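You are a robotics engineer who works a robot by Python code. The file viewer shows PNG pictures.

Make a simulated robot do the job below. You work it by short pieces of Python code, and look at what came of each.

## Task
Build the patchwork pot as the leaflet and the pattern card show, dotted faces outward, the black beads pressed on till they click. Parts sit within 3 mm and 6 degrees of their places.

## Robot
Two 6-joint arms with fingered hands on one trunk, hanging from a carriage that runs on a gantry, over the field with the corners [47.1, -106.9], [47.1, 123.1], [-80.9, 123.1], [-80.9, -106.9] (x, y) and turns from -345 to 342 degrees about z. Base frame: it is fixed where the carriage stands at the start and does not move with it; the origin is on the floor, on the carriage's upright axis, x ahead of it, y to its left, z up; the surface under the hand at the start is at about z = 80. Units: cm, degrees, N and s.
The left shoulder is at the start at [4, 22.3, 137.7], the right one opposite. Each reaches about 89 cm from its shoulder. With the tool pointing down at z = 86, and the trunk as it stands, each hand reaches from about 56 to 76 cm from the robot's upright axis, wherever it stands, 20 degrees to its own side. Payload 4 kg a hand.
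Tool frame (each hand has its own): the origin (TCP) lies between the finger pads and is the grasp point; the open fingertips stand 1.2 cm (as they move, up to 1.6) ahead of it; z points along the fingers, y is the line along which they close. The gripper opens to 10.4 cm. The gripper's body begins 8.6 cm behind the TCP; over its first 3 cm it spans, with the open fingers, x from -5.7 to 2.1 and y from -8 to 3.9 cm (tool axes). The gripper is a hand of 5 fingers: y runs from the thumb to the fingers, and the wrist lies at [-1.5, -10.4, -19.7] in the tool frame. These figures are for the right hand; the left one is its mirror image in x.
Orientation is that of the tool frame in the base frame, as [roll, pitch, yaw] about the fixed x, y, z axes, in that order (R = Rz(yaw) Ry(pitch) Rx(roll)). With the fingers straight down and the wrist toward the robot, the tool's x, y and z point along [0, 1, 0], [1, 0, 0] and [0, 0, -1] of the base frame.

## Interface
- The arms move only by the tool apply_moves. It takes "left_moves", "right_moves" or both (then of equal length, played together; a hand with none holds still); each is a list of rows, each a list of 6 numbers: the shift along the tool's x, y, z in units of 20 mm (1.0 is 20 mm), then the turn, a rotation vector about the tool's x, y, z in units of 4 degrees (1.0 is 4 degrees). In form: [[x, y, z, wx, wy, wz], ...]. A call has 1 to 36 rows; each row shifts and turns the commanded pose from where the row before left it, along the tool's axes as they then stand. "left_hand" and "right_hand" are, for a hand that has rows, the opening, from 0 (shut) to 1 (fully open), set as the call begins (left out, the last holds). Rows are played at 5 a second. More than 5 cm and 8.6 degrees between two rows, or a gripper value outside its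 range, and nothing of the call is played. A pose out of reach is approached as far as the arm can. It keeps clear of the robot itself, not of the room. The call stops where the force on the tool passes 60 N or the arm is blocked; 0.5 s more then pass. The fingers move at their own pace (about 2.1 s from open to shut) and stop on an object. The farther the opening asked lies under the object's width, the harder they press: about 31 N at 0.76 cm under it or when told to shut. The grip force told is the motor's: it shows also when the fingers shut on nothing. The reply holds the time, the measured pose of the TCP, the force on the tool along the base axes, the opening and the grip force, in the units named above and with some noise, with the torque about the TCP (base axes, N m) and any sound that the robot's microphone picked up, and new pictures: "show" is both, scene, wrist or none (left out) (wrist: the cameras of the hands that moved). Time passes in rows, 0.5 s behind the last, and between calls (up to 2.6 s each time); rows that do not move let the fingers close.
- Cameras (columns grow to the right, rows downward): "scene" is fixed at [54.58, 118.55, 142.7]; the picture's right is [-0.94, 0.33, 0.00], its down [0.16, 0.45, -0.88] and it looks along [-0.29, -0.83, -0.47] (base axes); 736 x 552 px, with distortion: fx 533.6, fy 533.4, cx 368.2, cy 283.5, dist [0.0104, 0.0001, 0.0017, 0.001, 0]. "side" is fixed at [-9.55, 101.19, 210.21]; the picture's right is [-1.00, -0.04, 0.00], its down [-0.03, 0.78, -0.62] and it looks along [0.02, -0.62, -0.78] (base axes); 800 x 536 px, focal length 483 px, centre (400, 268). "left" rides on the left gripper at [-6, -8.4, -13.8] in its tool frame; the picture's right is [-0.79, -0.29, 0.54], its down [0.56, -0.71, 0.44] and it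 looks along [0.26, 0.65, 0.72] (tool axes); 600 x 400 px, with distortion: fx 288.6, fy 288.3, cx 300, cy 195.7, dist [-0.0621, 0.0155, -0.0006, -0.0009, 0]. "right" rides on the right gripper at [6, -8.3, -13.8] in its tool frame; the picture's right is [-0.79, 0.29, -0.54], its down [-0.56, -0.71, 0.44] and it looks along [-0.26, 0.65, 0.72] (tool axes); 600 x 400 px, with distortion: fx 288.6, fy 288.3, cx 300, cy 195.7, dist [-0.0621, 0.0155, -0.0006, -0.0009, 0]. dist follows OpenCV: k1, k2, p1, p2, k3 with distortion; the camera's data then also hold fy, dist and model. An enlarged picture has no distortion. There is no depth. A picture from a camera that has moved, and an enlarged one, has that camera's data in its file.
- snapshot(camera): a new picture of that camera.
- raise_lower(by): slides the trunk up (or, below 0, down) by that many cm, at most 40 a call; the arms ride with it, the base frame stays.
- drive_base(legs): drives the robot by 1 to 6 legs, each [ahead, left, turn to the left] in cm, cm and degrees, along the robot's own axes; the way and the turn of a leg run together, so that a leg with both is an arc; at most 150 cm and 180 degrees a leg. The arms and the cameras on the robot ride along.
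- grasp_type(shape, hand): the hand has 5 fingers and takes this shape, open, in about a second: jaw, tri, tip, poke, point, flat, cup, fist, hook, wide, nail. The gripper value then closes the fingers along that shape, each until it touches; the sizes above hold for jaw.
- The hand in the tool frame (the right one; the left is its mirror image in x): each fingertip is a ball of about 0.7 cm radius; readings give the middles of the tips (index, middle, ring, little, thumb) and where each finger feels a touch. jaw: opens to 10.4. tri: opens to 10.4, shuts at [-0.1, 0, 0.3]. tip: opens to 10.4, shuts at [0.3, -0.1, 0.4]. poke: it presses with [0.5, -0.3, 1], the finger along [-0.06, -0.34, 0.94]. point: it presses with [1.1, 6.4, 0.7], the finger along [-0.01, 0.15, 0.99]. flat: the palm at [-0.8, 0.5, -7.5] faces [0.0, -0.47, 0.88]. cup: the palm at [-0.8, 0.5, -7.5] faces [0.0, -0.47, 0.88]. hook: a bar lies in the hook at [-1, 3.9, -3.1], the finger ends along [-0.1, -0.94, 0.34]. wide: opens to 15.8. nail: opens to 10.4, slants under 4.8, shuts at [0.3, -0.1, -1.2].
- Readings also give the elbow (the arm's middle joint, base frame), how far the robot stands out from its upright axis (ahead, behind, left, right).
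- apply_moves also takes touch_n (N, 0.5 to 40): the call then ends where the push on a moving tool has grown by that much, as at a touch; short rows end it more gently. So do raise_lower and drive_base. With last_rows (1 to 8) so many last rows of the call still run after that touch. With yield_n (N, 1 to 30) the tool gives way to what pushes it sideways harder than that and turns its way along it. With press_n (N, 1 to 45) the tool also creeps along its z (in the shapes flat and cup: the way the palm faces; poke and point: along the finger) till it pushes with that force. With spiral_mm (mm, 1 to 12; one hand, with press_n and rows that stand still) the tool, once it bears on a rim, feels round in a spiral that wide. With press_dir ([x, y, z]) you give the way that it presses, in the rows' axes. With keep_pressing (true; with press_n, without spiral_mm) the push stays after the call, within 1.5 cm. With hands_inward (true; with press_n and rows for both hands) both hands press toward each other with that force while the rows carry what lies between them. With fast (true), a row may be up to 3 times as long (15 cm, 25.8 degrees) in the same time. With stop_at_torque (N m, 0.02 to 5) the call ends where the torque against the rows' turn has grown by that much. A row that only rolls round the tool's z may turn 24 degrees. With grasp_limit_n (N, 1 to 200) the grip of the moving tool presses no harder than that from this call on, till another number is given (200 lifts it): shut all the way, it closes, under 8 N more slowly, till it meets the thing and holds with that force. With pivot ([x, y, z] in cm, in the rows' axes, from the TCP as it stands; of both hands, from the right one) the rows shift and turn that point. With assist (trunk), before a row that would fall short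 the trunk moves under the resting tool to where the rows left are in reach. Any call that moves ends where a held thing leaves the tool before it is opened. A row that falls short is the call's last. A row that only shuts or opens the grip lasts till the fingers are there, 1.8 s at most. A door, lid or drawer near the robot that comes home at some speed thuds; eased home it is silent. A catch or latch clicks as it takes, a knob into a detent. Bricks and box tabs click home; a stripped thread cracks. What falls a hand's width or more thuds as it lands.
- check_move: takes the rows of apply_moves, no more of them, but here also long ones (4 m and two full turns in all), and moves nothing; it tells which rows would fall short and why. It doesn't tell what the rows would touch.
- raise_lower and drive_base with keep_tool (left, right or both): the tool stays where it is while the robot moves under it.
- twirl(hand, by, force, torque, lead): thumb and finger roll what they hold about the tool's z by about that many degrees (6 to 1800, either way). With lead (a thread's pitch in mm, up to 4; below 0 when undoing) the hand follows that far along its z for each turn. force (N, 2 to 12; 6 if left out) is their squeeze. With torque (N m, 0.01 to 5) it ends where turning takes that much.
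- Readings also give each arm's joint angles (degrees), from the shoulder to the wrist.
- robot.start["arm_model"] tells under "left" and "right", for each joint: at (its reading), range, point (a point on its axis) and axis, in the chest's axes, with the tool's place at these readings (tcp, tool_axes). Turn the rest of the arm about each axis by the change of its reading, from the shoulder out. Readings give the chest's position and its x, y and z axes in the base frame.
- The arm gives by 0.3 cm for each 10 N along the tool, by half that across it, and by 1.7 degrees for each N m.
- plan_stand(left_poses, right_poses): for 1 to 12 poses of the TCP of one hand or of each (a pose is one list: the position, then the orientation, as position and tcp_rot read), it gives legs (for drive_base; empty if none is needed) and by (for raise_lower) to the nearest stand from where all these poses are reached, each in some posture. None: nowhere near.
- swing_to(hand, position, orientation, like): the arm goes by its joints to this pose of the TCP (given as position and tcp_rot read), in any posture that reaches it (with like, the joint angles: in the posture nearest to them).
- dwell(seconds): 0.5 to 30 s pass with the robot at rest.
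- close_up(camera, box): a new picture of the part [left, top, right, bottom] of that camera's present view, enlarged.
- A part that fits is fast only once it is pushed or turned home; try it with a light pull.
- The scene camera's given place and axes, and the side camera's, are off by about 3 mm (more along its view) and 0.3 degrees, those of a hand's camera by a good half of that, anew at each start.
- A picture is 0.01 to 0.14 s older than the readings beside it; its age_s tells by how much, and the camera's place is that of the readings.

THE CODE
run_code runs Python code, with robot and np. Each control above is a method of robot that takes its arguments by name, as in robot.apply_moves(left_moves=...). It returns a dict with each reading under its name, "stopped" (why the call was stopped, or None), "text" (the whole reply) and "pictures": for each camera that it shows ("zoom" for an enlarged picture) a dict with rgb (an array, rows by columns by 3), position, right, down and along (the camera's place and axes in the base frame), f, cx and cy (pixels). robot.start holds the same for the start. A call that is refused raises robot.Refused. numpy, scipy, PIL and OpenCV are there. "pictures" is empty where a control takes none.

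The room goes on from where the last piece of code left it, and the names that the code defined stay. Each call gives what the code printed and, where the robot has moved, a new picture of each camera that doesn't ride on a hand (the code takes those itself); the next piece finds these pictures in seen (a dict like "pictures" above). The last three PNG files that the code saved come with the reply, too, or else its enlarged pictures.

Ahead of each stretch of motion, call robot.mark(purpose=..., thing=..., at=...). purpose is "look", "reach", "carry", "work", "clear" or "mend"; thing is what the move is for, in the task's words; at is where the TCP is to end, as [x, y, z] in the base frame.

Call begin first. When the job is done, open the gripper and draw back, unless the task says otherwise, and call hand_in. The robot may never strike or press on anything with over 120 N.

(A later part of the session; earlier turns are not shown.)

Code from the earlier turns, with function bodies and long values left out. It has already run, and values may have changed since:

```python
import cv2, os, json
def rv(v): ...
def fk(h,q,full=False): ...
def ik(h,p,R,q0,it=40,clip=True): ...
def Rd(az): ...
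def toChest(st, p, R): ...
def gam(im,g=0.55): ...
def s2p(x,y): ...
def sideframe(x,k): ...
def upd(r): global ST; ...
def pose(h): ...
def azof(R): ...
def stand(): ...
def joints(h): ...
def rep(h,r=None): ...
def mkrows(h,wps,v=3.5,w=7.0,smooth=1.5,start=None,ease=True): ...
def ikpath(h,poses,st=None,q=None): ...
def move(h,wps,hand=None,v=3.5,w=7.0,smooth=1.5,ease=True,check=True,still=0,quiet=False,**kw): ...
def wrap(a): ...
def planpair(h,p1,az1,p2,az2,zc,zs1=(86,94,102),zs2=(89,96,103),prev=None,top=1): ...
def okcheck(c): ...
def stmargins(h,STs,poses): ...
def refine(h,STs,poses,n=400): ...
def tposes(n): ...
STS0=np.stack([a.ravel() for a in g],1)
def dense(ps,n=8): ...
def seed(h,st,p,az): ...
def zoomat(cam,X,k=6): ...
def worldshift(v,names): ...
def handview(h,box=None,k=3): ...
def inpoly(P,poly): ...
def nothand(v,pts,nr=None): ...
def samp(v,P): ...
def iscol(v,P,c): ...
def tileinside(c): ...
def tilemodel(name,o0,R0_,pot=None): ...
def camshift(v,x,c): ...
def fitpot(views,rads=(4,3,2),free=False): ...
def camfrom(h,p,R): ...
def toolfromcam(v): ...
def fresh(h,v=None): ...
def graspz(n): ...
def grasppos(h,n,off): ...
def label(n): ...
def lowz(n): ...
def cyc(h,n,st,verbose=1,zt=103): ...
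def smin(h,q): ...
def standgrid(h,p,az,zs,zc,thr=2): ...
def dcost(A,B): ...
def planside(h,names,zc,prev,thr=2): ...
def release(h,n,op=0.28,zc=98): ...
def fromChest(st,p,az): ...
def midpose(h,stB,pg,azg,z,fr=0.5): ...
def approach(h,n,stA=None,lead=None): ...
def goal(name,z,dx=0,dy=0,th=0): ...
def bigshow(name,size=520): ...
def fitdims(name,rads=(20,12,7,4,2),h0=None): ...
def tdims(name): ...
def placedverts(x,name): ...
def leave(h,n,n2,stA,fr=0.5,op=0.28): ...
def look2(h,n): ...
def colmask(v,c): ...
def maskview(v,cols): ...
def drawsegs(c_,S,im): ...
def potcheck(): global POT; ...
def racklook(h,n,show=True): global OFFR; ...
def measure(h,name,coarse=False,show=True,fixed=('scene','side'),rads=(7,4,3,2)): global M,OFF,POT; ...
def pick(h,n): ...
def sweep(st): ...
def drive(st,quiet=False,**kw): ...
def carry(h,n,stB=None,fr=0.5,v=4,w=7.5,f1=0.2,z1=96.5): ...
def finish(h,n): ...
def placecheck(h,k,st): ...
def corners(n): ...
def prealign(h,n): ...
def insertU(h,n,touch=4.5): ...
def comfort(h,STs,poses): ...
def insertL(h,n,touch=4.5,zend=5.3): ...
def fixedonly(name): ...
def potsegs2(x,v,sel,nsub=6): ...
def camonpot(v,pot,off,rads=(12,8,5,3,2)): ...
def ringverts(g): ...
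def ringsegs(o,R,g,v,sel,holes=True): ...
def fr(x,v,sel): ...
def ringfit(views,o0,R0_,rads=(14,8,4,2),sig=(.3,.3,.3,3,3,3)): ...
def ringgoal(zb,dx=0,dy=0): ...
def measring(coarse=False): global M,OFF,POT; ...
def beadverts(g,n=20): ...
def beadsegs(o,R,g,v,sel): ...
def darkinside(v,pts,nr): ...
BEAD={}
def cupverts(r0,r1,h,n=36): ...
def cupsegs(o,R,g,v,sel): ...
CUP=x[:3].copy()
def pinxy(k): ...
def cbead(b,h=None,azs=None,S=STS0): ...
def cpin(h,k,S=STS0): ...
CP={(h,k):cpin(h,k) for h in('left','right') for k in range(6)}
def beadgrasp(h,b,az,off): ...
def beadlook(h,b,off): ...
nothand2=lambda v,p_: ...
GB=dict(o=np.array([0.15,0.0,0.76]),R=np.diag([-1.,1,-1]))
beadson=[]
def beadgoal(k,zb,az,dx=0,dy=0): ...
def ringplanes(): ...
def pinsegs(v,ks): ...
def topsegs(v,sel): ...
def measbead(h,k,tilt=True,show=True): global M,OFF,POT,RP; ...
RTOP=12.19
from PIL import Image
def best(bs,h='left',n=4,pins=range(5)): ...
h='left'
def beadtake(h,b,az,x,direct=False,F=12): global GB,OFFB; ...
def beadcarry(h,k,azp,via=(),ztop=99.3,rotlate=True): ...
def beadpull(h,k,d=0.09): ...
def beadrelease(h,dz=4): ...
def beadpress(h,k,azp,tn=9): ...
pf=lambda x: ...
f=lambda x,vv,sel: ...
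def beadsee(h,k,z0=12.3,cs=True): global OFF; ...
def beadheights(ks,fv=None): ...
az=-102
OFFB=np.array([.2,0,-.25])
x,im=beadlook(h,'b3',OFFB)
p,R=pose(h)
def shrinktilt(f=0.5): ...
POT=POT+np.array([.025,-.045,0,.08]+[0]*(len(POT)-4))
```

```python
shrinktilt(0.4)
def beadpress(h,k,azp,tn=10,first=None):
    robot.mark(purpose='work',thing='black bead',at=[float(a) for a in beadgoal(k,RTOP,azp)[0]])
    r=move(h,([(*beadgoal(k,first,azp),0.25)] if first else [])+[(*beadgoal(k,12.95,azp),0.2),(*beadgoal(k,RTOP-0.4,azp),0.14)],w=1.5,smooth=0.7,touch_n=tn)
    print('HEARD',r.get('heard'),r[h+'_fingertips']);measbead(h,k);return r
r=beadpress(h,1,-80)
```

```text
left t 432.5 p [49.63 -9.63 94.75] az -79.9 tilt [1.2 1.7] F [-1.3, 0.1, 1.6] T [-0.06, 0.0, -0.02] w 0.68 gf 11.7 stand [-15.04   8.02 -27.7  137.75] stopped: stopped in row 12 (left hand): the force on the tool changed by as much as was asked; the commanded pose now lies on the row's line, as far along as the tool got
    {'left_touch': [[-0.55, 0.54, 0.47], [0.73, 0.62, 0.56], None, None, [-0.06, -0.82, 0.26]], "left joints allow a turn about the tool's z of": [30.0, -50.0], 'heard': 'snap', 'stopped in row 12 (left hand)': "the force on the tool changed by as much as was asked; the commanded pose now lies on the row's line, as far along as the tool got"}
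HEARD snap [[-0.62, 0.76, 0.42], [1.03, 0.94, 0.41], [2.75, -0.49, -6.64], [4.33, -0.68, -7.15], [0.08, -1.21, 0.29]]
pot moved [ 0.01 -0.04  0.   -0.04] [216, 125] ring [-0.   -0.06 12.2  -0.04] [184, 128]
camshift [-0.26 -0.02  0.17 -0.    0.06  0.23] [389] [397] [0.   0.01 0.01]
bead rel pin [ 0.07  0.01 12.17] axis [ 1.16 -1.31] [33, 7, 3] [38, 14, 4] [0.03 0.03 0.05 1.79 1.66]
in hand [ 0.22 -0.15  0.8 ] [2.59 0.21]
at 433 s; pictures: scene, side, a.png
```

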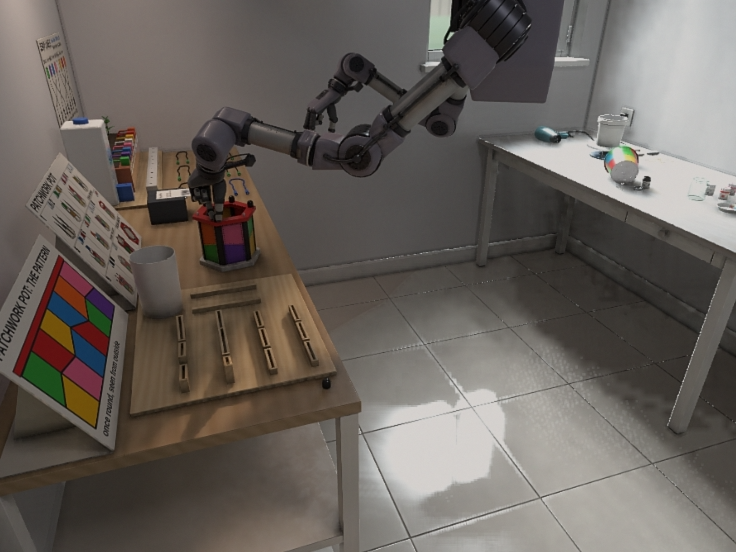

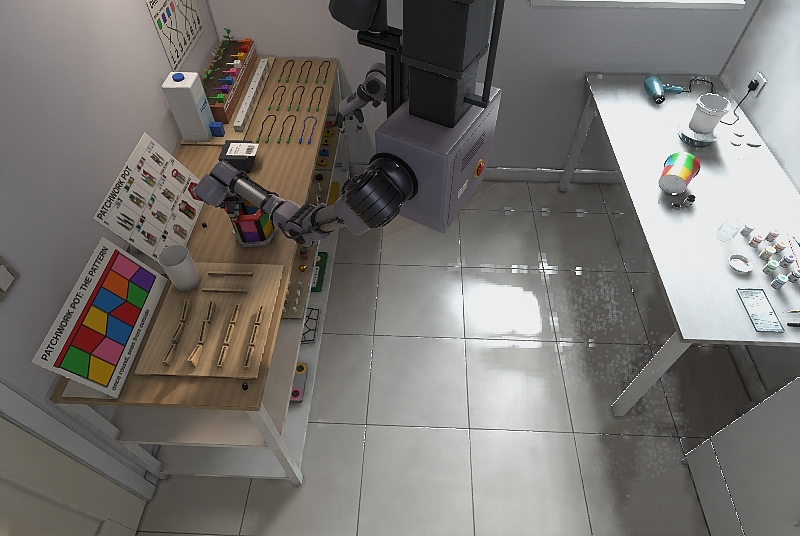

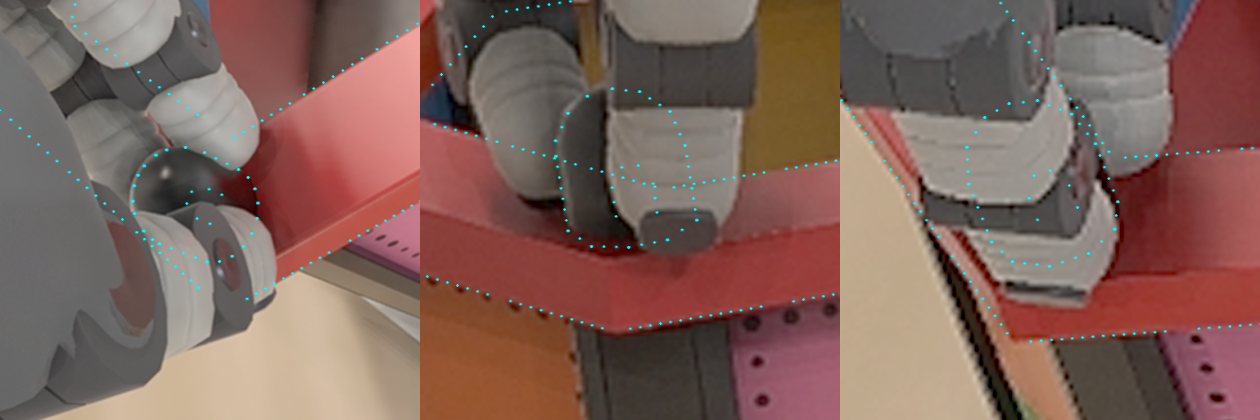

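```python
r=beadpull(h,1,0.12);beadson.append(1)
stB=[-22,-4,-19];sB=np.r_[stB,137.75]
azs=np.arange(-40,31,10)
for z in(81.4,86,90,95,99):print(z,dict(zip(azs.tolist(),np.round([comfort('left',sB[None],[((*BEAD['b4'][:2],z),a)])[0] for a in azs],1).tolist())))
azs=np.arange(-110,-10,10)
print(dict(zip(azs.tolist(),np.round([comfort('left',sB[None],[((*pinxy(2),z),a) for z in(95,100)])[0] for a in azs],1).tolist())))
```

```text
pull [0.41, 0.2, -1.77] [0.8, -0.4, -1.6] [49.62, -9.6, 94.77] None
81.4 {-40: -2.8, -30: 1.2, -20: 4.6, -10: 5.4, 0: 6.9, 10: 8.9, 20: 10.7, 30: 11.8}
86 {-40: 4.8, -30: 6.7, -20: 6.1, -10: 6.3, 0: 8.0, 10: 10.8, 20: 11.9, 30: 12.0}
90 {-40: 4.2, -30: 3.4, -20: 2.3, -10: 2.7, 0: 4.7, 10: 7.7, 20: 9.6, 30: 11.4}
95 {-40: -4.6, -30: -7.4, -20: -8.2, -10: -7.7, 0: -6.5, 10: -4.9, 20: -3.0, 30: 2.4}
99 {-40: -12.5, -30: -14.8, -20: -15.0, -10: -15.0, 0: -15.0, 10: -15.0, 20: -15.0, 30: -9.5}
{-110: -9.3, -100: -3.0, -90: 6.2, -80: 10.0, -70: 9.2, -60: 7.3, -50: 5.1, -40: 2.6, -30: 0.1, -20: -2.2}
at 433 s; pictures: scene, side
```

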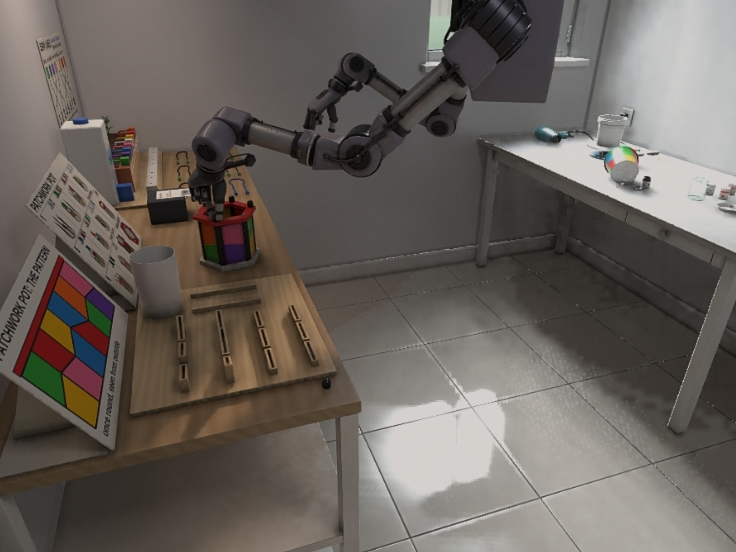

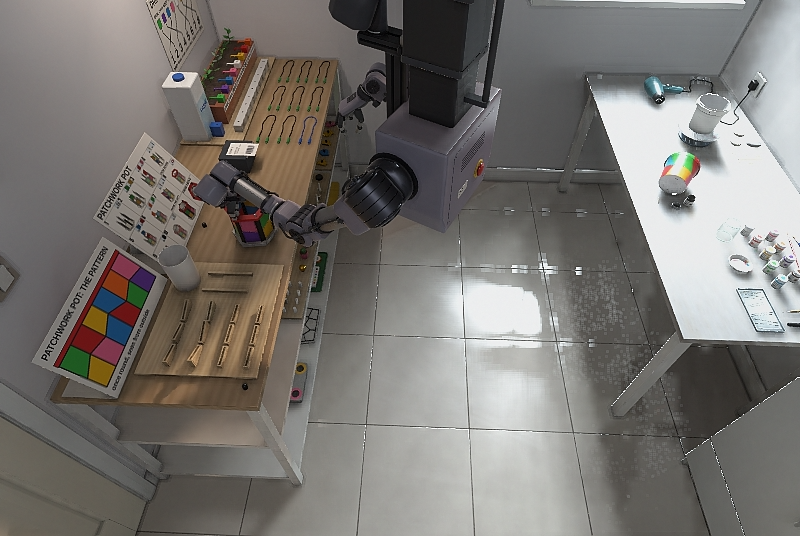

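```python
az=0;pg=beadgrasp(h,'b4',az,OFFB);Rg=Rd(az);p,R=pose(h)
(pm,am),(pm2,am2)=midpose(h,stB,pg,az,100,0.35);print(pm,am,pm2,am2,comfort('left',stand()[None],[(pm,am)]))
via=[((39.5,27,94),-18),((37.3,41,89.3),-3)]
for q,a in[(pm2,am2)]+via:print(q,comfort('left',sB[None],[(q,a)]))
assert comfort('left',stand()[None],[(pm,am)])[0]>3
beadrelease(h)
robot.mark(purpose='reach',thing='black bead',at=[float(a) for a in pg])
move(h,[(p+[0,0,2.0],R,1.2),(p+[0,0.5,4.6],R,2.5),(pm,Rd(am))])
drive(stB)
move(h,[(q,Rd(a)) for q,a in via]+[(pg+[0,0,5.2],Rg,2.5),(pg+[0,0,2.8],Rg,1.2)])
x,im=beadlook(h,'b4',OFFB)
v=zoomat('scene',BEAD['b4']+[0,0,3],6);v2=zoomat('side',POT[:3]+[0,0,10],6)
Image.fromarray(np.hstack([im,cv2.resize(gam(v['rgb'],.7),(586,440)),cv2.resize(gam(v2['rgb'],.7),(656,440))])).save('a.png')
```

```text
[ 49.99  10.14 100.  ] -55.02049602846823 [ 41.96   7.93 100.  ] -46.320496028468234 [12.]
[ 41.96   7.93 100.  ] [12.]
(39.5, 27, 94) [11.65]
(37.3, 41, 89.3) [8.1]
3.03 None
left t 437.8 p [49.94 10.18 99.85] az -55.0 tilt [-0.1  0.3] F [0.6, 0.2, -0.2] T [0.02, 0.0, 0.01] w 3.03 gf 0.0 stand [-15.05   8.02 -27.7  137.76] stopped: None
    {"left joints allow a turn about the tool's z of": [70.0, -140.0]}
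drive -> [-22.16  -3.89 -19.4  137.68] None 439.5
left t 442.9 p [36.96 44.04 83.81] az -0.2 tilt [-0.3 -0.1] F [-0.3, -0.2, 0.3] T [-0.02, 0.01, -0.01] w 3.03 gf 0.0 stand [-22.18  -3.94 -19.4  137.68] stopped: None
    {"left joints allow a turn about the tool's z of": [50.0, -120.0]}
bead offset [ 0.1   0.15 -0.23] [58] [58] in tool [ 0.12 -0.19  3.43]
at 443 s; pictures: scene, side, a.png
```

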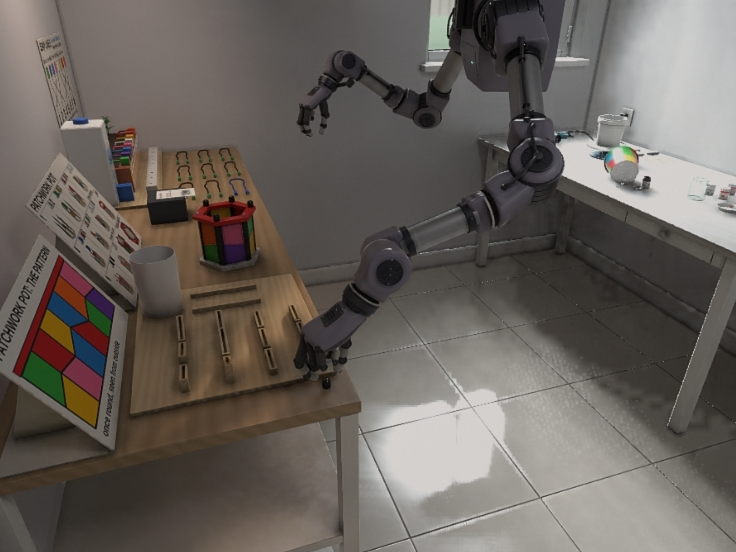

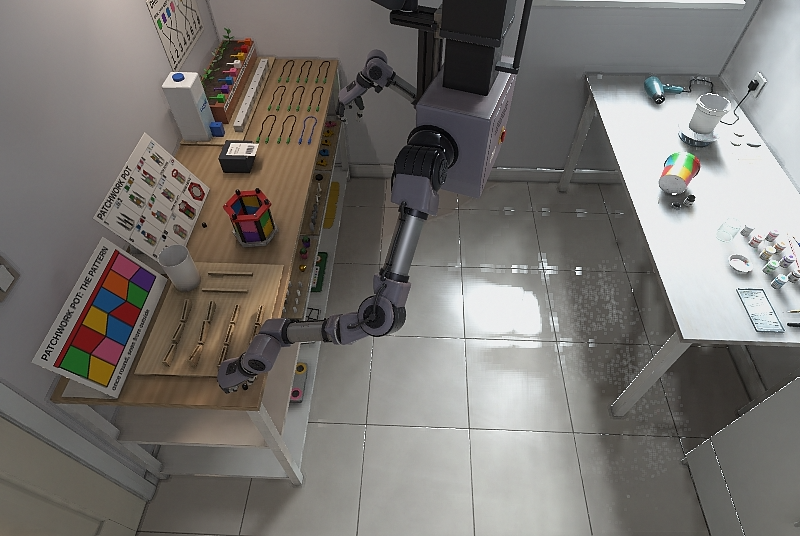

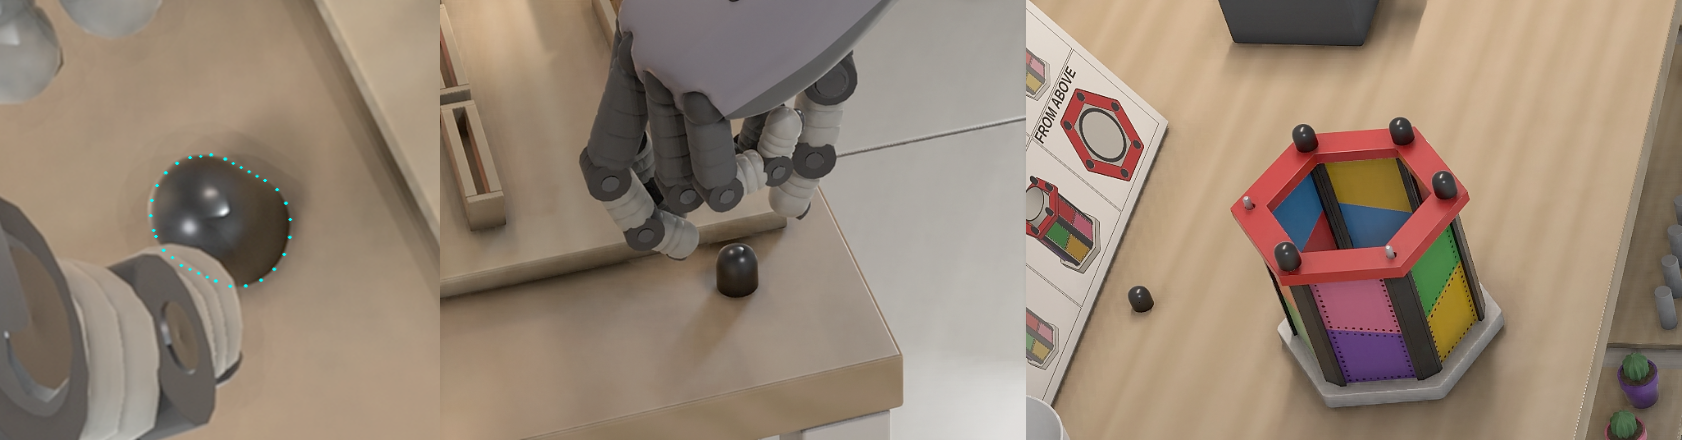

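```python
beadtake(h,'b4',az,x)
```

```text
[37.02, 44.14, 81.29] [1.0, -0.1, -0.5] None
left t 446.3 p [37.   44.15 81.32] az 0.3 tilt [0.1 0.1] F [-0.5, -0.2, 1.3] T [-0.06, 0.0, -0.04] w 0.61 gf 10.0 stand [-22.12  -3.92 -19.4  137.67] stopped: None
    {'left_mean force': [-0.02, -0.13, 0.43], 'left_touch': [[-0.42, 0.46, 0.52], [0.71, 0.27, 0.41], None, None, [-0.05, -1.06, 0.39]], 'right_mean force': [0.01, -0.14, -0.02], "left joints allow a turn about the tool's z of": [40.0, -110.0]}
[[-0.58, 0.77, 0.49], [1.01, 0.63, 0.31], [2.63, -0.7, -6.15], [4.24, -0.98, -6.72], [0.09, -1.46, 0.3]]
at 446 s; pictures: scene, side, a.png
```

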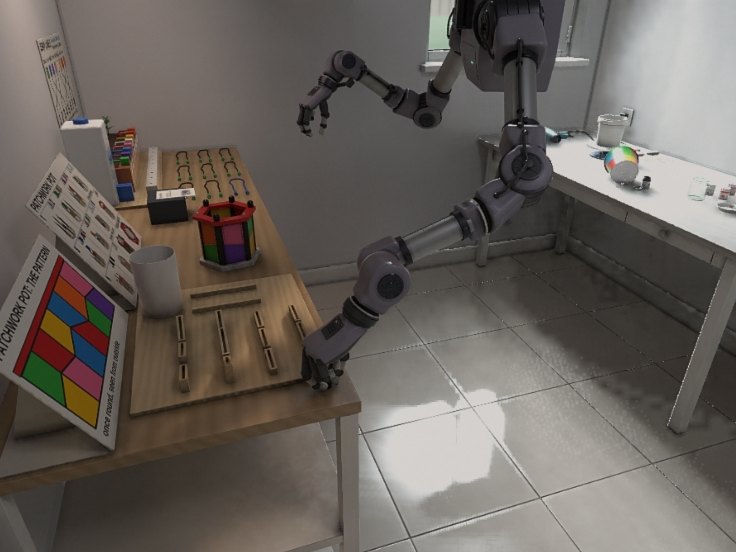

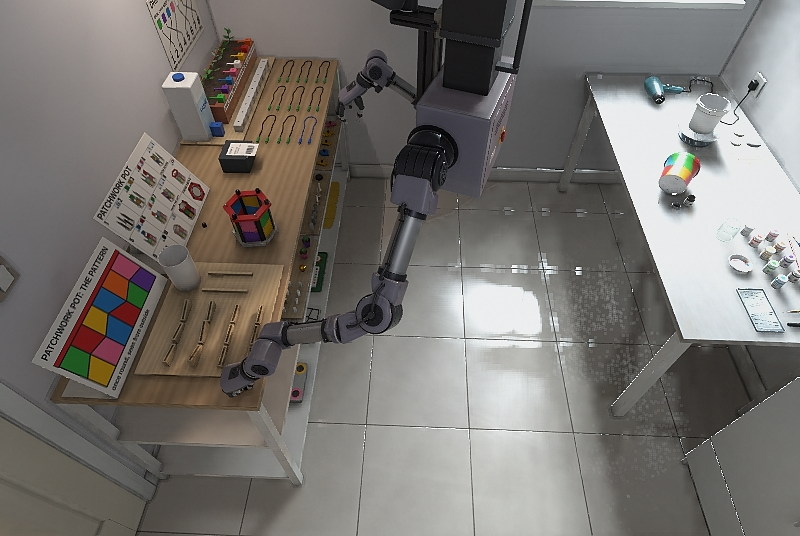

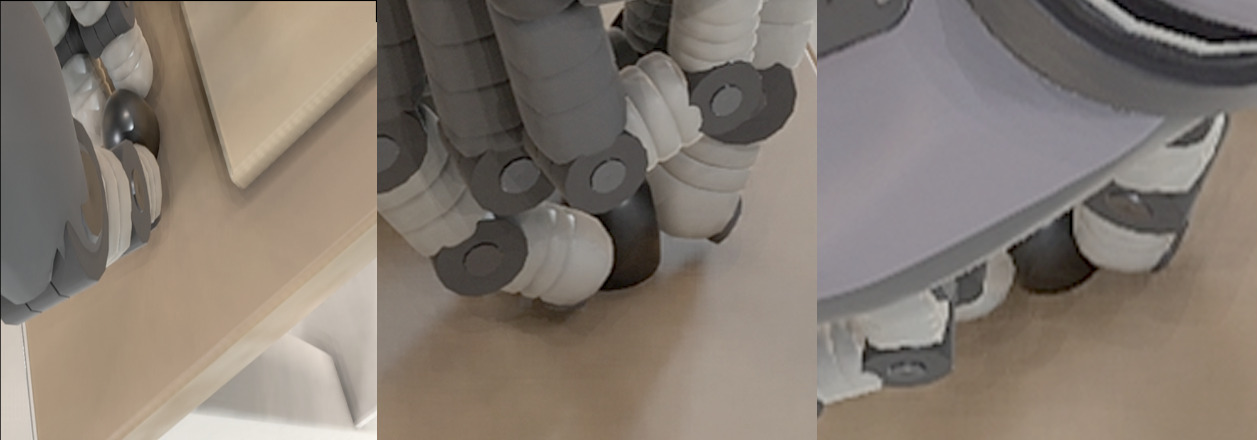

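```python
GB['o']=np.array([0.05,-0.28,0.85]);OFF=np.array([0.2,0.05,-0.25])
p,R=pose(h)
r=beadcarry(h,2,-62,via=[(np.r_[p[:2],86.5],R),((38,36,91.5),Rd(-8)),((40,20,97),Rd(-26)),((42,3,99.3),Rd(-48))])
```

```text
left t 451.5 p [ 43.49 -10.63  96.32] az -61.8 tilt [-0.2  0. ] F [0.6, -0.5, 0.6] T [-0.01, -0.01, 0.01] w 0.46 gf 8.4 stand [-22.12  -3.92 -19.4  137.67] stopped: None
    {'left_touch': [[-0.43, 0.39, 0.59], [0.67, 0.26, 0.33], None, None, [0.06, -1.01, 0.39]], "left joints allow a turn about the tool's z of": [50.0, -40.0]}
pot moved [ 0.01 -0.01  0.   -0.05] [212, 149] ring [ 0.01 -0.06 12.2  -0.05] [182, 169]
camshift [-0.06 -0.    0.26  0.05  0.07  0.09] [343] [346] [0.01 0.01 0.01]
bead rel pin [ 0.26  0.24 13.46] axis [-3.08  1.53] [33, 20, 7] [41, 20, 7] [0.02 0.01 0.03 1.7  1.81]
in hand [ 0.14 -0.29  1.01] [-2.08 -2.61]
at 452 s; pictures: scene, side, a.png
```

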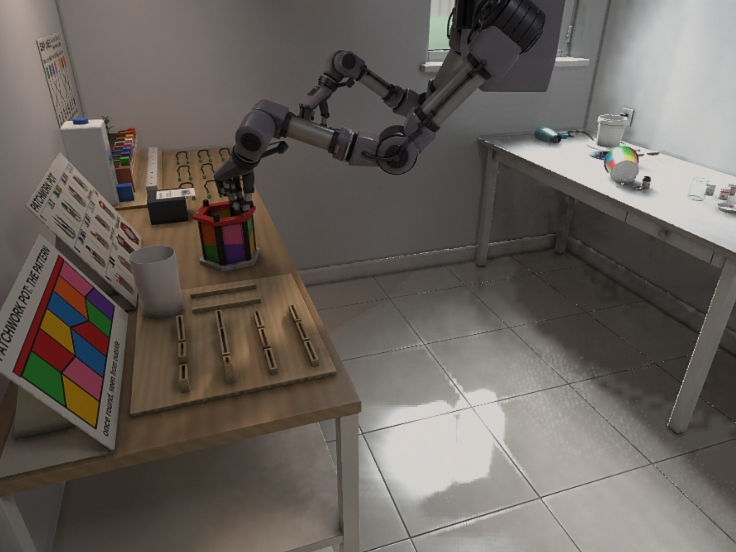

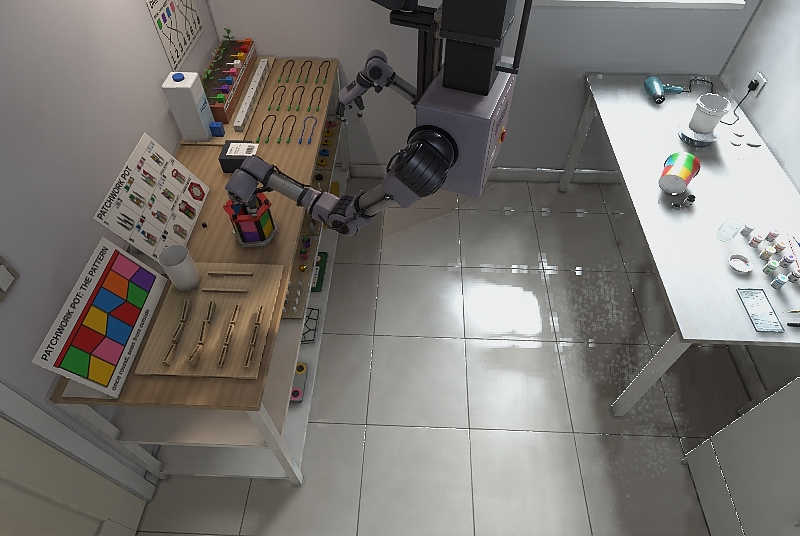

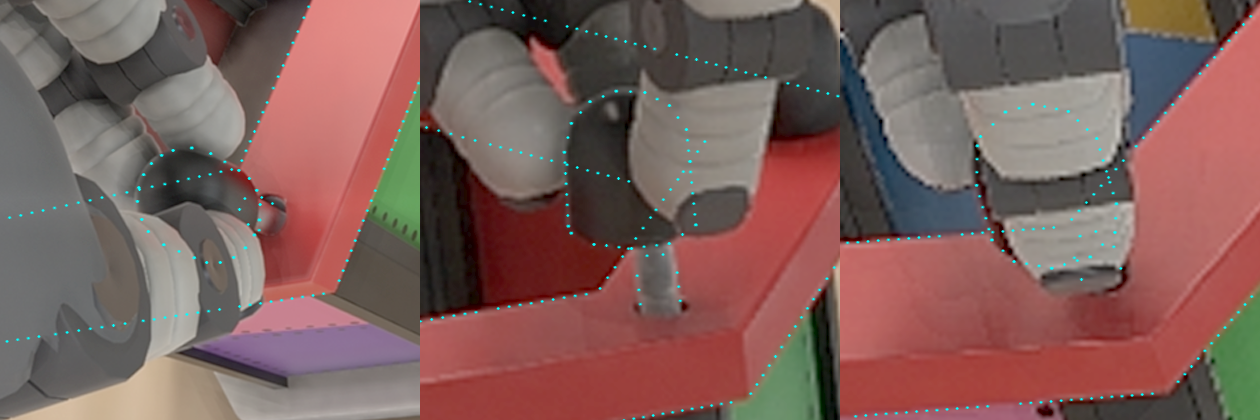

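```python
shrinktilt(0.4)
def beadpress(h,k,azp,tn=10,first=None):
    robot.mark(purpose='work',thing='black bead',at=[float(a) for a in beadgoal(k,RTOP,azp)[0]])
    r=move(h,([(*beadgoal(k,first,azp),0.18)] if first else [])+[(*beadgoal(k,12.95,azp),0.14),(*beadgoal(k,RTOP-0.4,azp),0.14)],w=1.5,smooth=0.7,touch_n=tn)
    print('HEARD',r.get('heard'),r[h+'_fingertips']);measbead(h,k);return r
r=beadpress(h,2,-62,first=13.4)
```

```text
left t 455.0 p [ 43.27 -11.02  94.95] az -62.0 tilt [ 1.5 -1.2] F [-2.4, 0.0, 7.8] T [0.02, 0.04, -0.01] w 0.63 gf 11.8 stand [-22.09  -3.93 -19.4  137.67] stopped: None
    {'left_touch': [[-0.27, 0.32, 0.42], [0.66, 0.36, 0.26], None, None, [0.09, -0.96, 0.32]], "left joints allow a turn about the tool's z of": [40.0, -40.0], 'heard': 'snap'}
HEARD snap [[-0.57, 0.76, 0.38], [1.01, 0.64, 0.42], [2.6, -0.5, -6.49], [4.36, -0.76, -7.07], [0.04, -1.47, 0.23]]
pot moved [ 0.    0.03 -0.   -0.09] [232, 151] ring [ 0.   -0.06 12.2  -0.06] [168, 161]
camshift [-0.06  0.03  0.16  0.17  0.09  0.15] [303] [303] [0.01 0.01 0.02]
bead rel pin [-0.03  0.06 12.07] axis [ 3.26 -0.65] [14, 13, 4] [18, 16, 5] [0.02 0.02 0.04 2.05 2.84]
in hand [ 0.15 -0.33  1.  ] [1.3 0.5]
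at 455 s; pictures: scene, side, a.png
```

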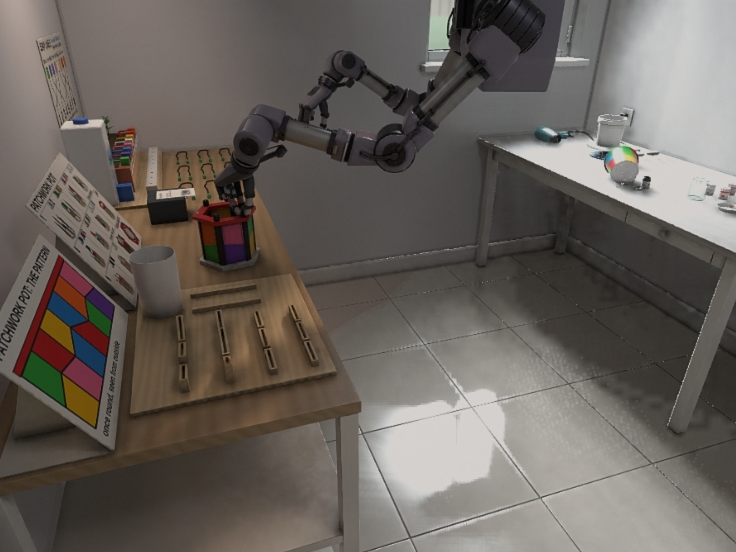

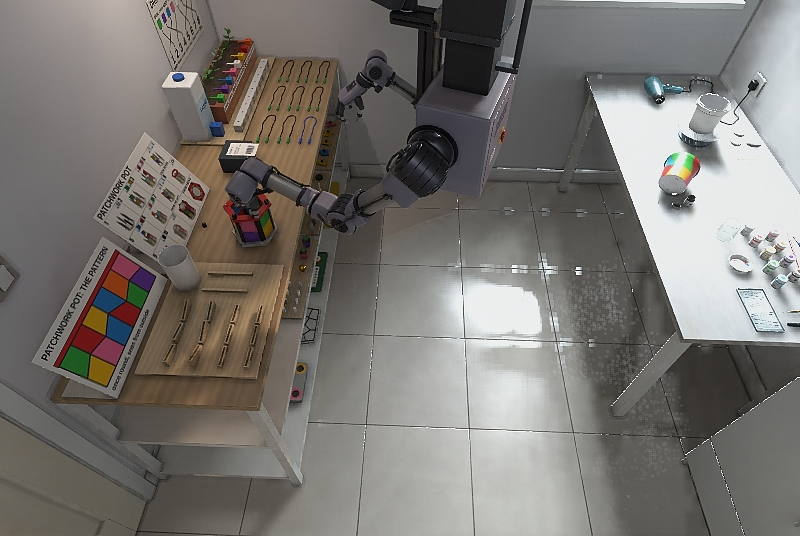

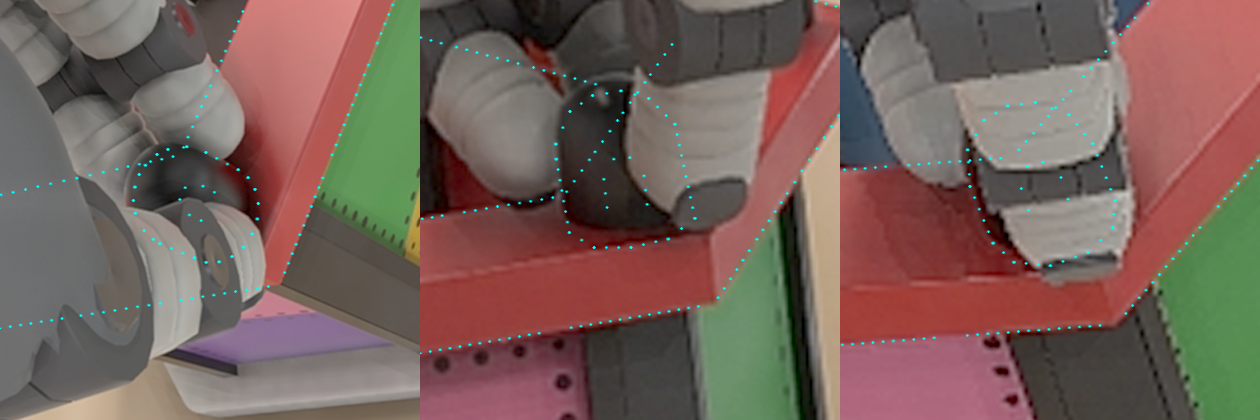

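```python
r=beadpull(h,2,0.32);beadson.append(2)
S=STS0
for hh in('right','left'):
  for a in([-100,-90,-80,-70,-60,-50,-40] if hh=='right' else [-60,-40,60,80,100]):
    c6=comfort(hh,S,[((*BEAD['b6'][:2],z),a) for z in(81.4,90,97)]);m=np.minimum(c6,CP[(hh,0)])
    cost=np.hypot(S[:,0]+22,S[:,1]+4)+.7*abs(S[:,2]+19)
    ok=np.where(m>5.5)[0]
    if len(ok):
        i=ok[np.argmin(cost[ok])];j=ok[np.argmin(S[ok,0])];print(hh,a,len(ok),S[i],round(m[i],1),round(cost[i]),'| least x',S[j],round(m[j],1))
    else:print(hh,a,'none',m.max())
```

```text
pull [-1.82, -0.84, 4.41] [-1.7, -0.9, 4.1] [43.19, -10.86, 95.02] None
right -100 none 4.172053654603557
right -90 12 [ 20.    24.   -10.   137.76] 5.5 57 | least x [ 18.    26.    -5.   137.76] 5.5
right -80 56 [ 14.    16.     0.   137.76] 6.4 54 | least x [ 12.    22.     5.   137.76] 5.8
right -70 137 [ 10.    10.     5.   137.76] 5.9 52 | least x [  6.     8.    15.   137.76] 5.5
right -60 248 [  6.     6.    10.   137.76] 5.6 50 | least x [ -2.     2.    30.   137.76] 5.5
right -50 391 [ 10.    12.     0.   137.76] 6.5 49 | least x [ -4.   -10.    40.   137.76] 5.7
right -40 556 [  8.    10.     0.   137.76] 5.6 46 | least x [ -8.   -20.    55.   137.76] 5.6
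left -60 1178 [  2.   -18.   -20.   137.76] 6.3 28 | least x [ -8.   -14.   -50.   137.76] 6.5
left -40 1490 [  2.   -16.   -20.   137.76] 5.8 28 | least x [-10.   -16.   -50.   137.76] 6.9
left 60 175 [  4.   -32.   -20.   137.76] 5.6 39 | least x [  2.   -34.   -25.   137.76] 5.8
left 80 45 [ 14.   -52.     0.   137.76] 6.8 73 | least x [ 14.   -60.     0.   137.76] 5.9
left 100 none 3.799524661318276
at 456 s; pictures: scene, side
```

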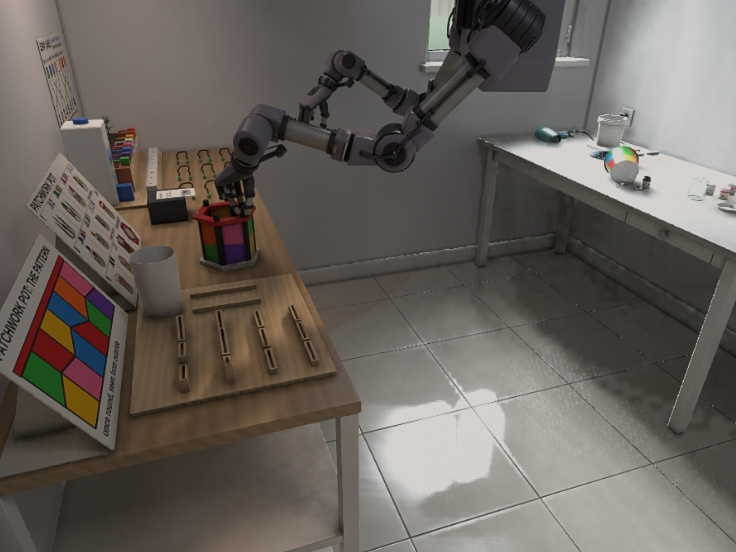

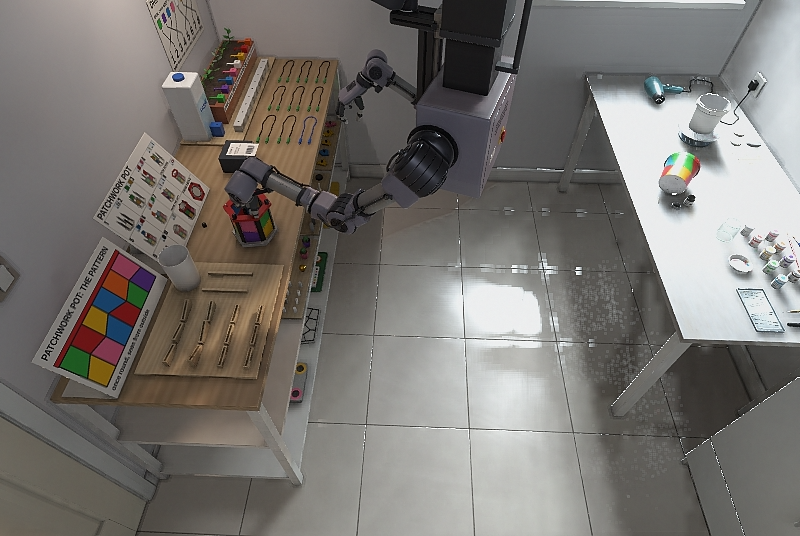

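```python
r=beadpull(h,2,0.42)
G=np.array([[x,y,t,137.7] for x in np.arange(-8,26,2.) for y in np.arange(-24,36,2.) for t in np.arange(-25,45,5.)])
def ccup(hh,S):
    a1=np.arange(-90,91,10);C1=np.array([comfort(hh,S,[((*CUP[:2],z),a) for z in(94.5,102,110)]) for a in a1])
    a2=np.array([-81.5,-21.5,38.5,98.5]);C2=np.array([comfort(hh,S,[((*POT[:2],z),a) for z in(95,102,110.5)]) for a in a2])
    return C1.max(0),a1[C1.argmax(0)],C2.max(0),a2[C2.argmax(0)]
c6=np.array([comfort('right',G,[((*BEAD['b6'][:2],z),a) for z in(81.4,88,95)]) for a in(-80,-70,-62)]);a6=np.array([-80,-70,-62])[c6.argmax(0)];c6=c6.max(0)
p0=cpin('right',0,S=G)
for hh in('right','left'):
    c1,a1,c2,a2=ccup(hh,G);m=np.min([c6,p0,c1,c2],0);ii=np.argsort(-m)[:8]
    for i in ii:print(hh,G[i],round(m[i],1),'b6',round(c6[i],1),a6[i],'pin',round(p0[i],1),'cup',round(c1[i],1),a1[i],round(c2[i],1),a2[i])
```

```text
pull [0.39, -0.04, -1.47] [0.1, -0.7, -1.3] [43.23, -10.97, 95.11] None
right [  2.    6.   15.  137.7] -0.9 b6 -0.3 -62 pin 11.7 cup 1.6 50 -0.9 98.5
right [  4.   10.   10.  137.7] -1.1 b6 0.7 -62 pin 12.0 cup -1.1 50 0.2 98.5
right [  4.    8.   10.  137.7] -1.3 b6 -0.0 -62 pin 11.8 cup -1.3 60 1.0 98.5
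right [  4.   12.   10.  137.7] -1.5 b6 1.5 -62 pin 11.9 cup 0.3 50 -1.5 98.5
right [  2.    4.   15.  137.7] -1.6 b6 -1.6 -62 pin 11.6 cup 0.6 60 1.2 98.5
right [  2.   -4.   20.  137.7] -2.0 b6 -0.8 -62 pin 10.3 cup 1.3 80 -2.0 98.5
right [  6.   18.    5.  137.7] -2.1 b6 0.6 -62 pin 11.9 cup -0.6 40 -2.1 98.5
right [  0.    2.   20.  137.7] -2.1 b6 -2.1 -62 pin 12.0 cup 4.6 60 -1.6 98.5
left [ 18.  -16.   10.  137.7] -15.0 b6 -15.0 -62 pin -15.0 cup -8.8 -20 -15.0 -81.5
left [  2.   -2.  -15.  137.7] -15.0 b6 -15.0 -62 pin -10.6 cup 5.5 -10 -15.0 -81.5
left [ -2.   12.  -25.  137.7] -15.0 b6 -15.0 -62 pin -6.4 cup 8.3 -30 -15.0 -81.5
left [ -4.    8.  -20.  137.7] -15.0 b6 -15.0 -80 pin -4.5 cup 9.3 -40 -15.0 -81.5
left [ -4.   10.  -25.  137.7] -15.0 b6 -15.0 -62 pin -9.0 cup 9.7 -30 -15.0 -81.5
left [ -4.  -18.    0.  137.7] -15.0 b6 -15.0 -62 pin -10.2 cup 10.3 0 -14.8 -81.5
left [ -6.    6.  -20.  137.7] -15.0 b6 -15.0 -80 pin -7.8 cup 11.1 -30 -14.9 -81.5
left [ -6.   -6.  -10.  137.7] -15.0 b6 -15.0 -62 pin -7.8 cup 11.0 -20 -15.0 -81.5
at 457 s; pictures: scene, side
```

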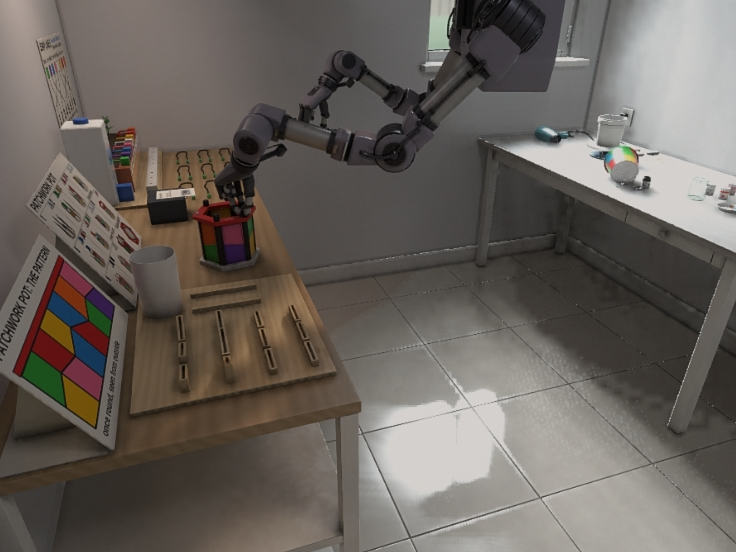

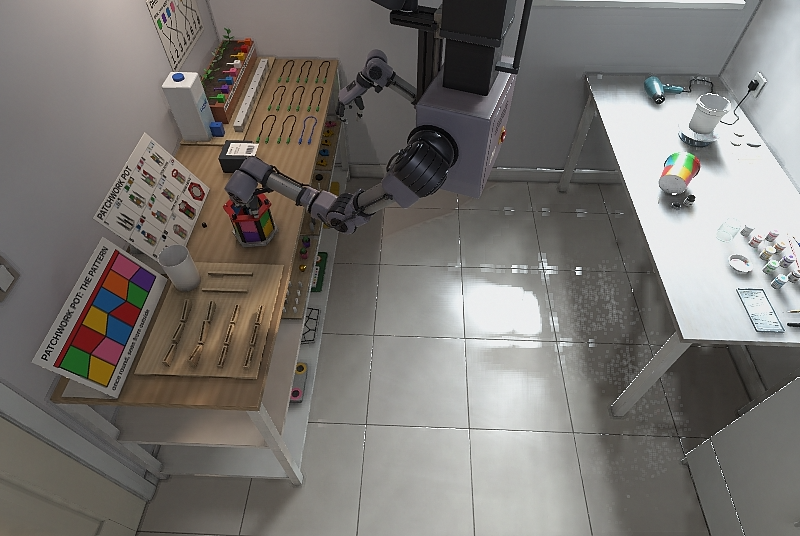

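```python
m6=np.minimum(c6,p0);ok6=np.where(m6>6.5)[0]
for i in ok6[np.argsort(G[ok6,0])][:12]:print('b6',G[i],round(c6[i],1),a6[i],round(p0[i],1))
for cz in(137.7,143,148,153):
    G2=np.array([[x,y,t,cz] for x in np.arange(-20,22,2.) for y in np.arange(-30,36,2.) for t in np.arange(-50,50,5.)])
    for hh in('right','left'):
        c1,a1,c2,a2=ccup(hh,G2);m=np.minimum(c1,c2);ok=np.where(m>6)[0]
        if not len(ok):print(cz,hh,'none',m.max());continue
        D=np.hypot(G2[ok,0][:,None]-G[ok6,0],G2[ok,1][:,None]-G[ok6,1])+.6*abs(G2[ok,2][:,None]-G[ok6,2])
        i,j=np.unravel_index(D.argmin(),D.shape);i=ok[i];print(cz,hh,len(ok),G2[i],round(c1[i],1),a1[i],round(c2[i],1),a2[i],'from',G[ok6[j]],round(D.min(),1))
```

```text
b6 [  0.    8.   25.  137.7] 6.6 -62 6.5
b6 [  2.    0.   25.  137.7] 6.7 -62 9.8
b6 [  2.    2.   25.  137.7] 7.1 -62 9.3
b6 [  2.    4.   25.  137.7] 7.3 -62 7.8
b6 [  2.   12.   20.  137.7] 6.8 -62 8.7
b6 [  4.    2.   20.  137.7] 7.1 -62 9.9
b6 [  4.    4.   20.  137.7] 7.7 -62 10.3
b6 [  4.    6.   20.  137.7] 8.7 -62 10.5
b6 [  4.    8.   20.  137.7] 8.8 -62 8.0
b6 [  4.   10.   20.  137.7] 9.0 -62 6.6
b6 [  6.   -2.   20.  137.7] 8.0 -62 8.3
b6 [  6.    0.   20.  137.7] 8.0 -62 10.2
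137.7 right 30 [ -8.   -2.   25.  137.7] 8.4 40 6.3 98.5 from [  2.    0.   25.  137.7] 10.2
137.7 left 152 [-10.   20.  -45.  137.7] 11.9 -50 6.0 -81.5 from [  8.   20.    5.  137.7] 48.0
143 right 24 [  2.  12.  10. 143.] 6.1 60 7.5 98.5 from [  6.   12.   10.  137.7] 4.0
143 left 253 [-14.   2. -30. 143.] 6.6 -20 6.6 -81.5 from [  6.    8.   10.  137.7] 44.9
148 right 59 [  4.  12.  10. 148.] 7.0 70 6.5 98.5 from [  6.   12.   10.  137.7] 2.0
148 left 325 [ -2.   6. -45. 148.] 11.1 0 7.0 -81.5 from [  6.    8.   10.  137.7] 41.2
153 right 76 [  4.   4.  20. 153.] 6.8 60 6.2 98.5 from [  4.    4.   20.  137.7] 0.0
153 left 372 [ -2.  -6. -30. 153.] 11.9 -10 6.4 -81.5 from [  6.    2.   15.  137.7] 38.3
at 457 s; pictures: none, as the robot has not moved
```

```python
def links(hh,st,p,a):
    q=seed(hh,st,p,a);pc,Rc=toChest(st,p,Rd(a));q,e=ik(hh,pc,Rc,q);pp,RR,pts,axs=fk(hh,q,True)
    return q,e,np.array([fromChest(st,x_,0)[0] for x_ in pts])
for st in([4,6,20,137.7],[6,2,18,137.7],[8,10,10,137.7],[12,16,2,137.7]):
  for a in(-62,-70):
    pg6=np.r_[BEAD['b6'][:2],81.4];q,e,L=links('right',np.array(st),pg6,a)
    A=np.vstack([np.linspace(L[i],L[i+1],20) for i in(2,3,4)])
    dp=min(np.linalg.norm(A-np.r_[pinxy(k),95.9],axis=1).min() for k in range(6))
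    rim=np.c_[CUP[0]+4.5*np.cos(np.arange(0,6.3,.2)),CUP[1]+4.5*np.sin(np.arange(0,6.3,.2)),np.full(32,94.9)]
    dc=np.linalg.norm(A[:,None]-rim,axis=2).min()
    print(st,a,round(e,2),'q',np.round(q),'elbow',L[2].round(1),'wr',L[4].round(1),L[5].round(1),'pot',round(dp,1),'cup',round(dc,1),comfort('right',np.array([st]),[(pg6,a)]))
```

```text
[4, 6, 20, 137.7] -62 0.0 q [ 19.   7.  60. -31. -74.  88.] elbow [ 29.9 -12.7 106.4] wr [ 60.6  -9.2 101.1] [ 62.2 -12.2  96.7] pot 5.4 cup 14.7 [8.66]
[4, 6, 20, 137.7] -70 0.0 q [ 22.   6.  55. -32. -78.  95.] elbow [ 31.3 -11.9 107.1] wr [ 61.9  -8.4 101.1] [ 63.  -11.6  96.7] pot 5.7 cup 13.7 [6.85]
[6, 2, 18, 137.7] -62 0.0 q [ 19.   0.  60. -37. -75.  88.] elbow [ 30.1 -13.8 106.1] wr [ 60.6  -9.2 101.1] [ 62.2 -12.2  96.7] pot 5.4 cup 14.7 [8.83]
[6, 2, 18, 137.7] -70 0.0 q [ 22.  -0.  56. -38. -79.  96.] elbow [ 31.5 -13.1 106.9] wr [ 61.9  -8.4 101.1] [ 63.  -11.6  96.7] pot 5.6 cup 13.7 [6.16]
[8, 10, 10, 137.7] -62 0.0 q [ 19.   1.  60. -36. -70.  82.] elbow [ 29.7  -9.3 106.1] wr [ 60.6  -9.2 101.1] [ 62.2 -12.2  96.7] pot 5.4 cup 14.7 [9.32]
[8, 10, 10, 137.7] -70 0.0 q [ 22.   0.  56. -38. -74.  89.] elbow [ 31.1  -8.8 106.8] wr [ 61.9  -8.4 101.1] [ 63.  -11.6  96.7] pot 5.8 cup 13.7 [6.85]
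[12, 16, 2, 137.7] -62 0.0 q [ 17.  -0.  63. -37. -67.  75.] elbow [ 29.9  -5.4 105.8] wr [ 60.6  -9.2 101.1] [ 62.2 -12.2  96.7] pot 5.7 cup 14.7 [10.35]
[12, 16, 2, 137.7] -70 0.0 q [ 20.  -1.  59. -39. -71.  83.] elbow [ 31.2  -4.9 106.4] wr [ 61.9  -8.4 101.1] [ 63.  -11.6  96.7] pot 6.3 cup 13.7 [9.07]
at 457 s; pictures: none, as the robot has not moved
```

```python
G3=np.array([[x,y,t,137.7] for x in np.arange(0,26,2.) for y in np.arange(6,40,2.) for t in np.arange(-20,35,5.)])
p03=cpin('right',0,S=G3);out=[]
for a in(-62,-70,-80):
    c=comfort('right',G3,[((*BEAD['b6'][:2],z),a) for z in(81.4,88,95)])
    for i in np.where(np.minimum(c,p03)>5)[0]:
        q,e,L=links('right',G3[i],pg6,a);A=np.vstack([np.linspace(L[j],L[j+1],20) for j in(2,3,4)])
        dp=min(np.linalg.norm(A-np.r_[pinxy(k),95.9],axis=1).min() for k in range(1,6));dc=np.linalg.norm(A[:,None]-rim,axis=2).min()
        out.append([*G3[i][:3],a,c[i],p03[i],dp,dc])
out=np.array(out)
for th in(6.5,7,7.5,8,9):
    o=out[out[:,6]>th]
    if len(o):print(th,len(o));print(o[np.argsort(o[:,0]+.5*o[:,1])[:4]].round(1))
```

```text
6.5 270
[[  8.   22.   10.  -70.    6.9   6.1   6.6  13.7]
 [ 12.   14.    5.  -80.    7.    9.    6.6  12.9]
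 [  8.   24.    5.  -62.    5.4   8.5   6.7  14.7]
 [ 10.   20.    5.  -70.    6.9   8.6   6.6  13.7]]
7 208
[[ 12.   20.    5.  -80.    7.4   7.    7.   12.8]
 [ 14.   16.    0.  -80.    6.7  10.3   7.1  12.8]
 [ 12.   22.    0.  -70.    8.6   9.7   7.   13.7]
 [ 14.   18.    0.  -80.    7.5  10.5   7.2  12.8]]
7.5 145
[[ 16.   18.   -5.  -80.    5.4   8.5   7.6  12.7]
 [ 14.   22.    0.  -80.    7.   10.4   7.6  12.7]
 [ 12.   28.    0.  -70.    5.6   8.5   7.7  13.6]
 [ 16.   20.   -5.  -80.    6.6   9.4   7.8  12.7]]
8 94
[[ 16.   22.   -5.  -80.    7.7   9.6   8.   12.6]
 [ 14.   26.    0.  -80.    5.3   9.2   8.1  12.6]
 [ 16.   24.   -5.  -80.    7.2   9.8   8.2  12.6]
 [ 16.   26.   -5.  -80.    6.8   9.2   8.5  12.5]]
9 27
[[ 18.   28.  -10.  -80.    5.4  10.7   9.1  12.3]
 [ 18.   32.   -5.  -80.    6.3   8.3   9.   12.3]
 [ 20.   30.  -10.  -80.    9.    9.4   9.2  12.1]
 [ 22.   26.  -15.  -80.    6.    8.9   9.2  12. ]]
at 457 s; pictures: none, as the robot has not moved
```

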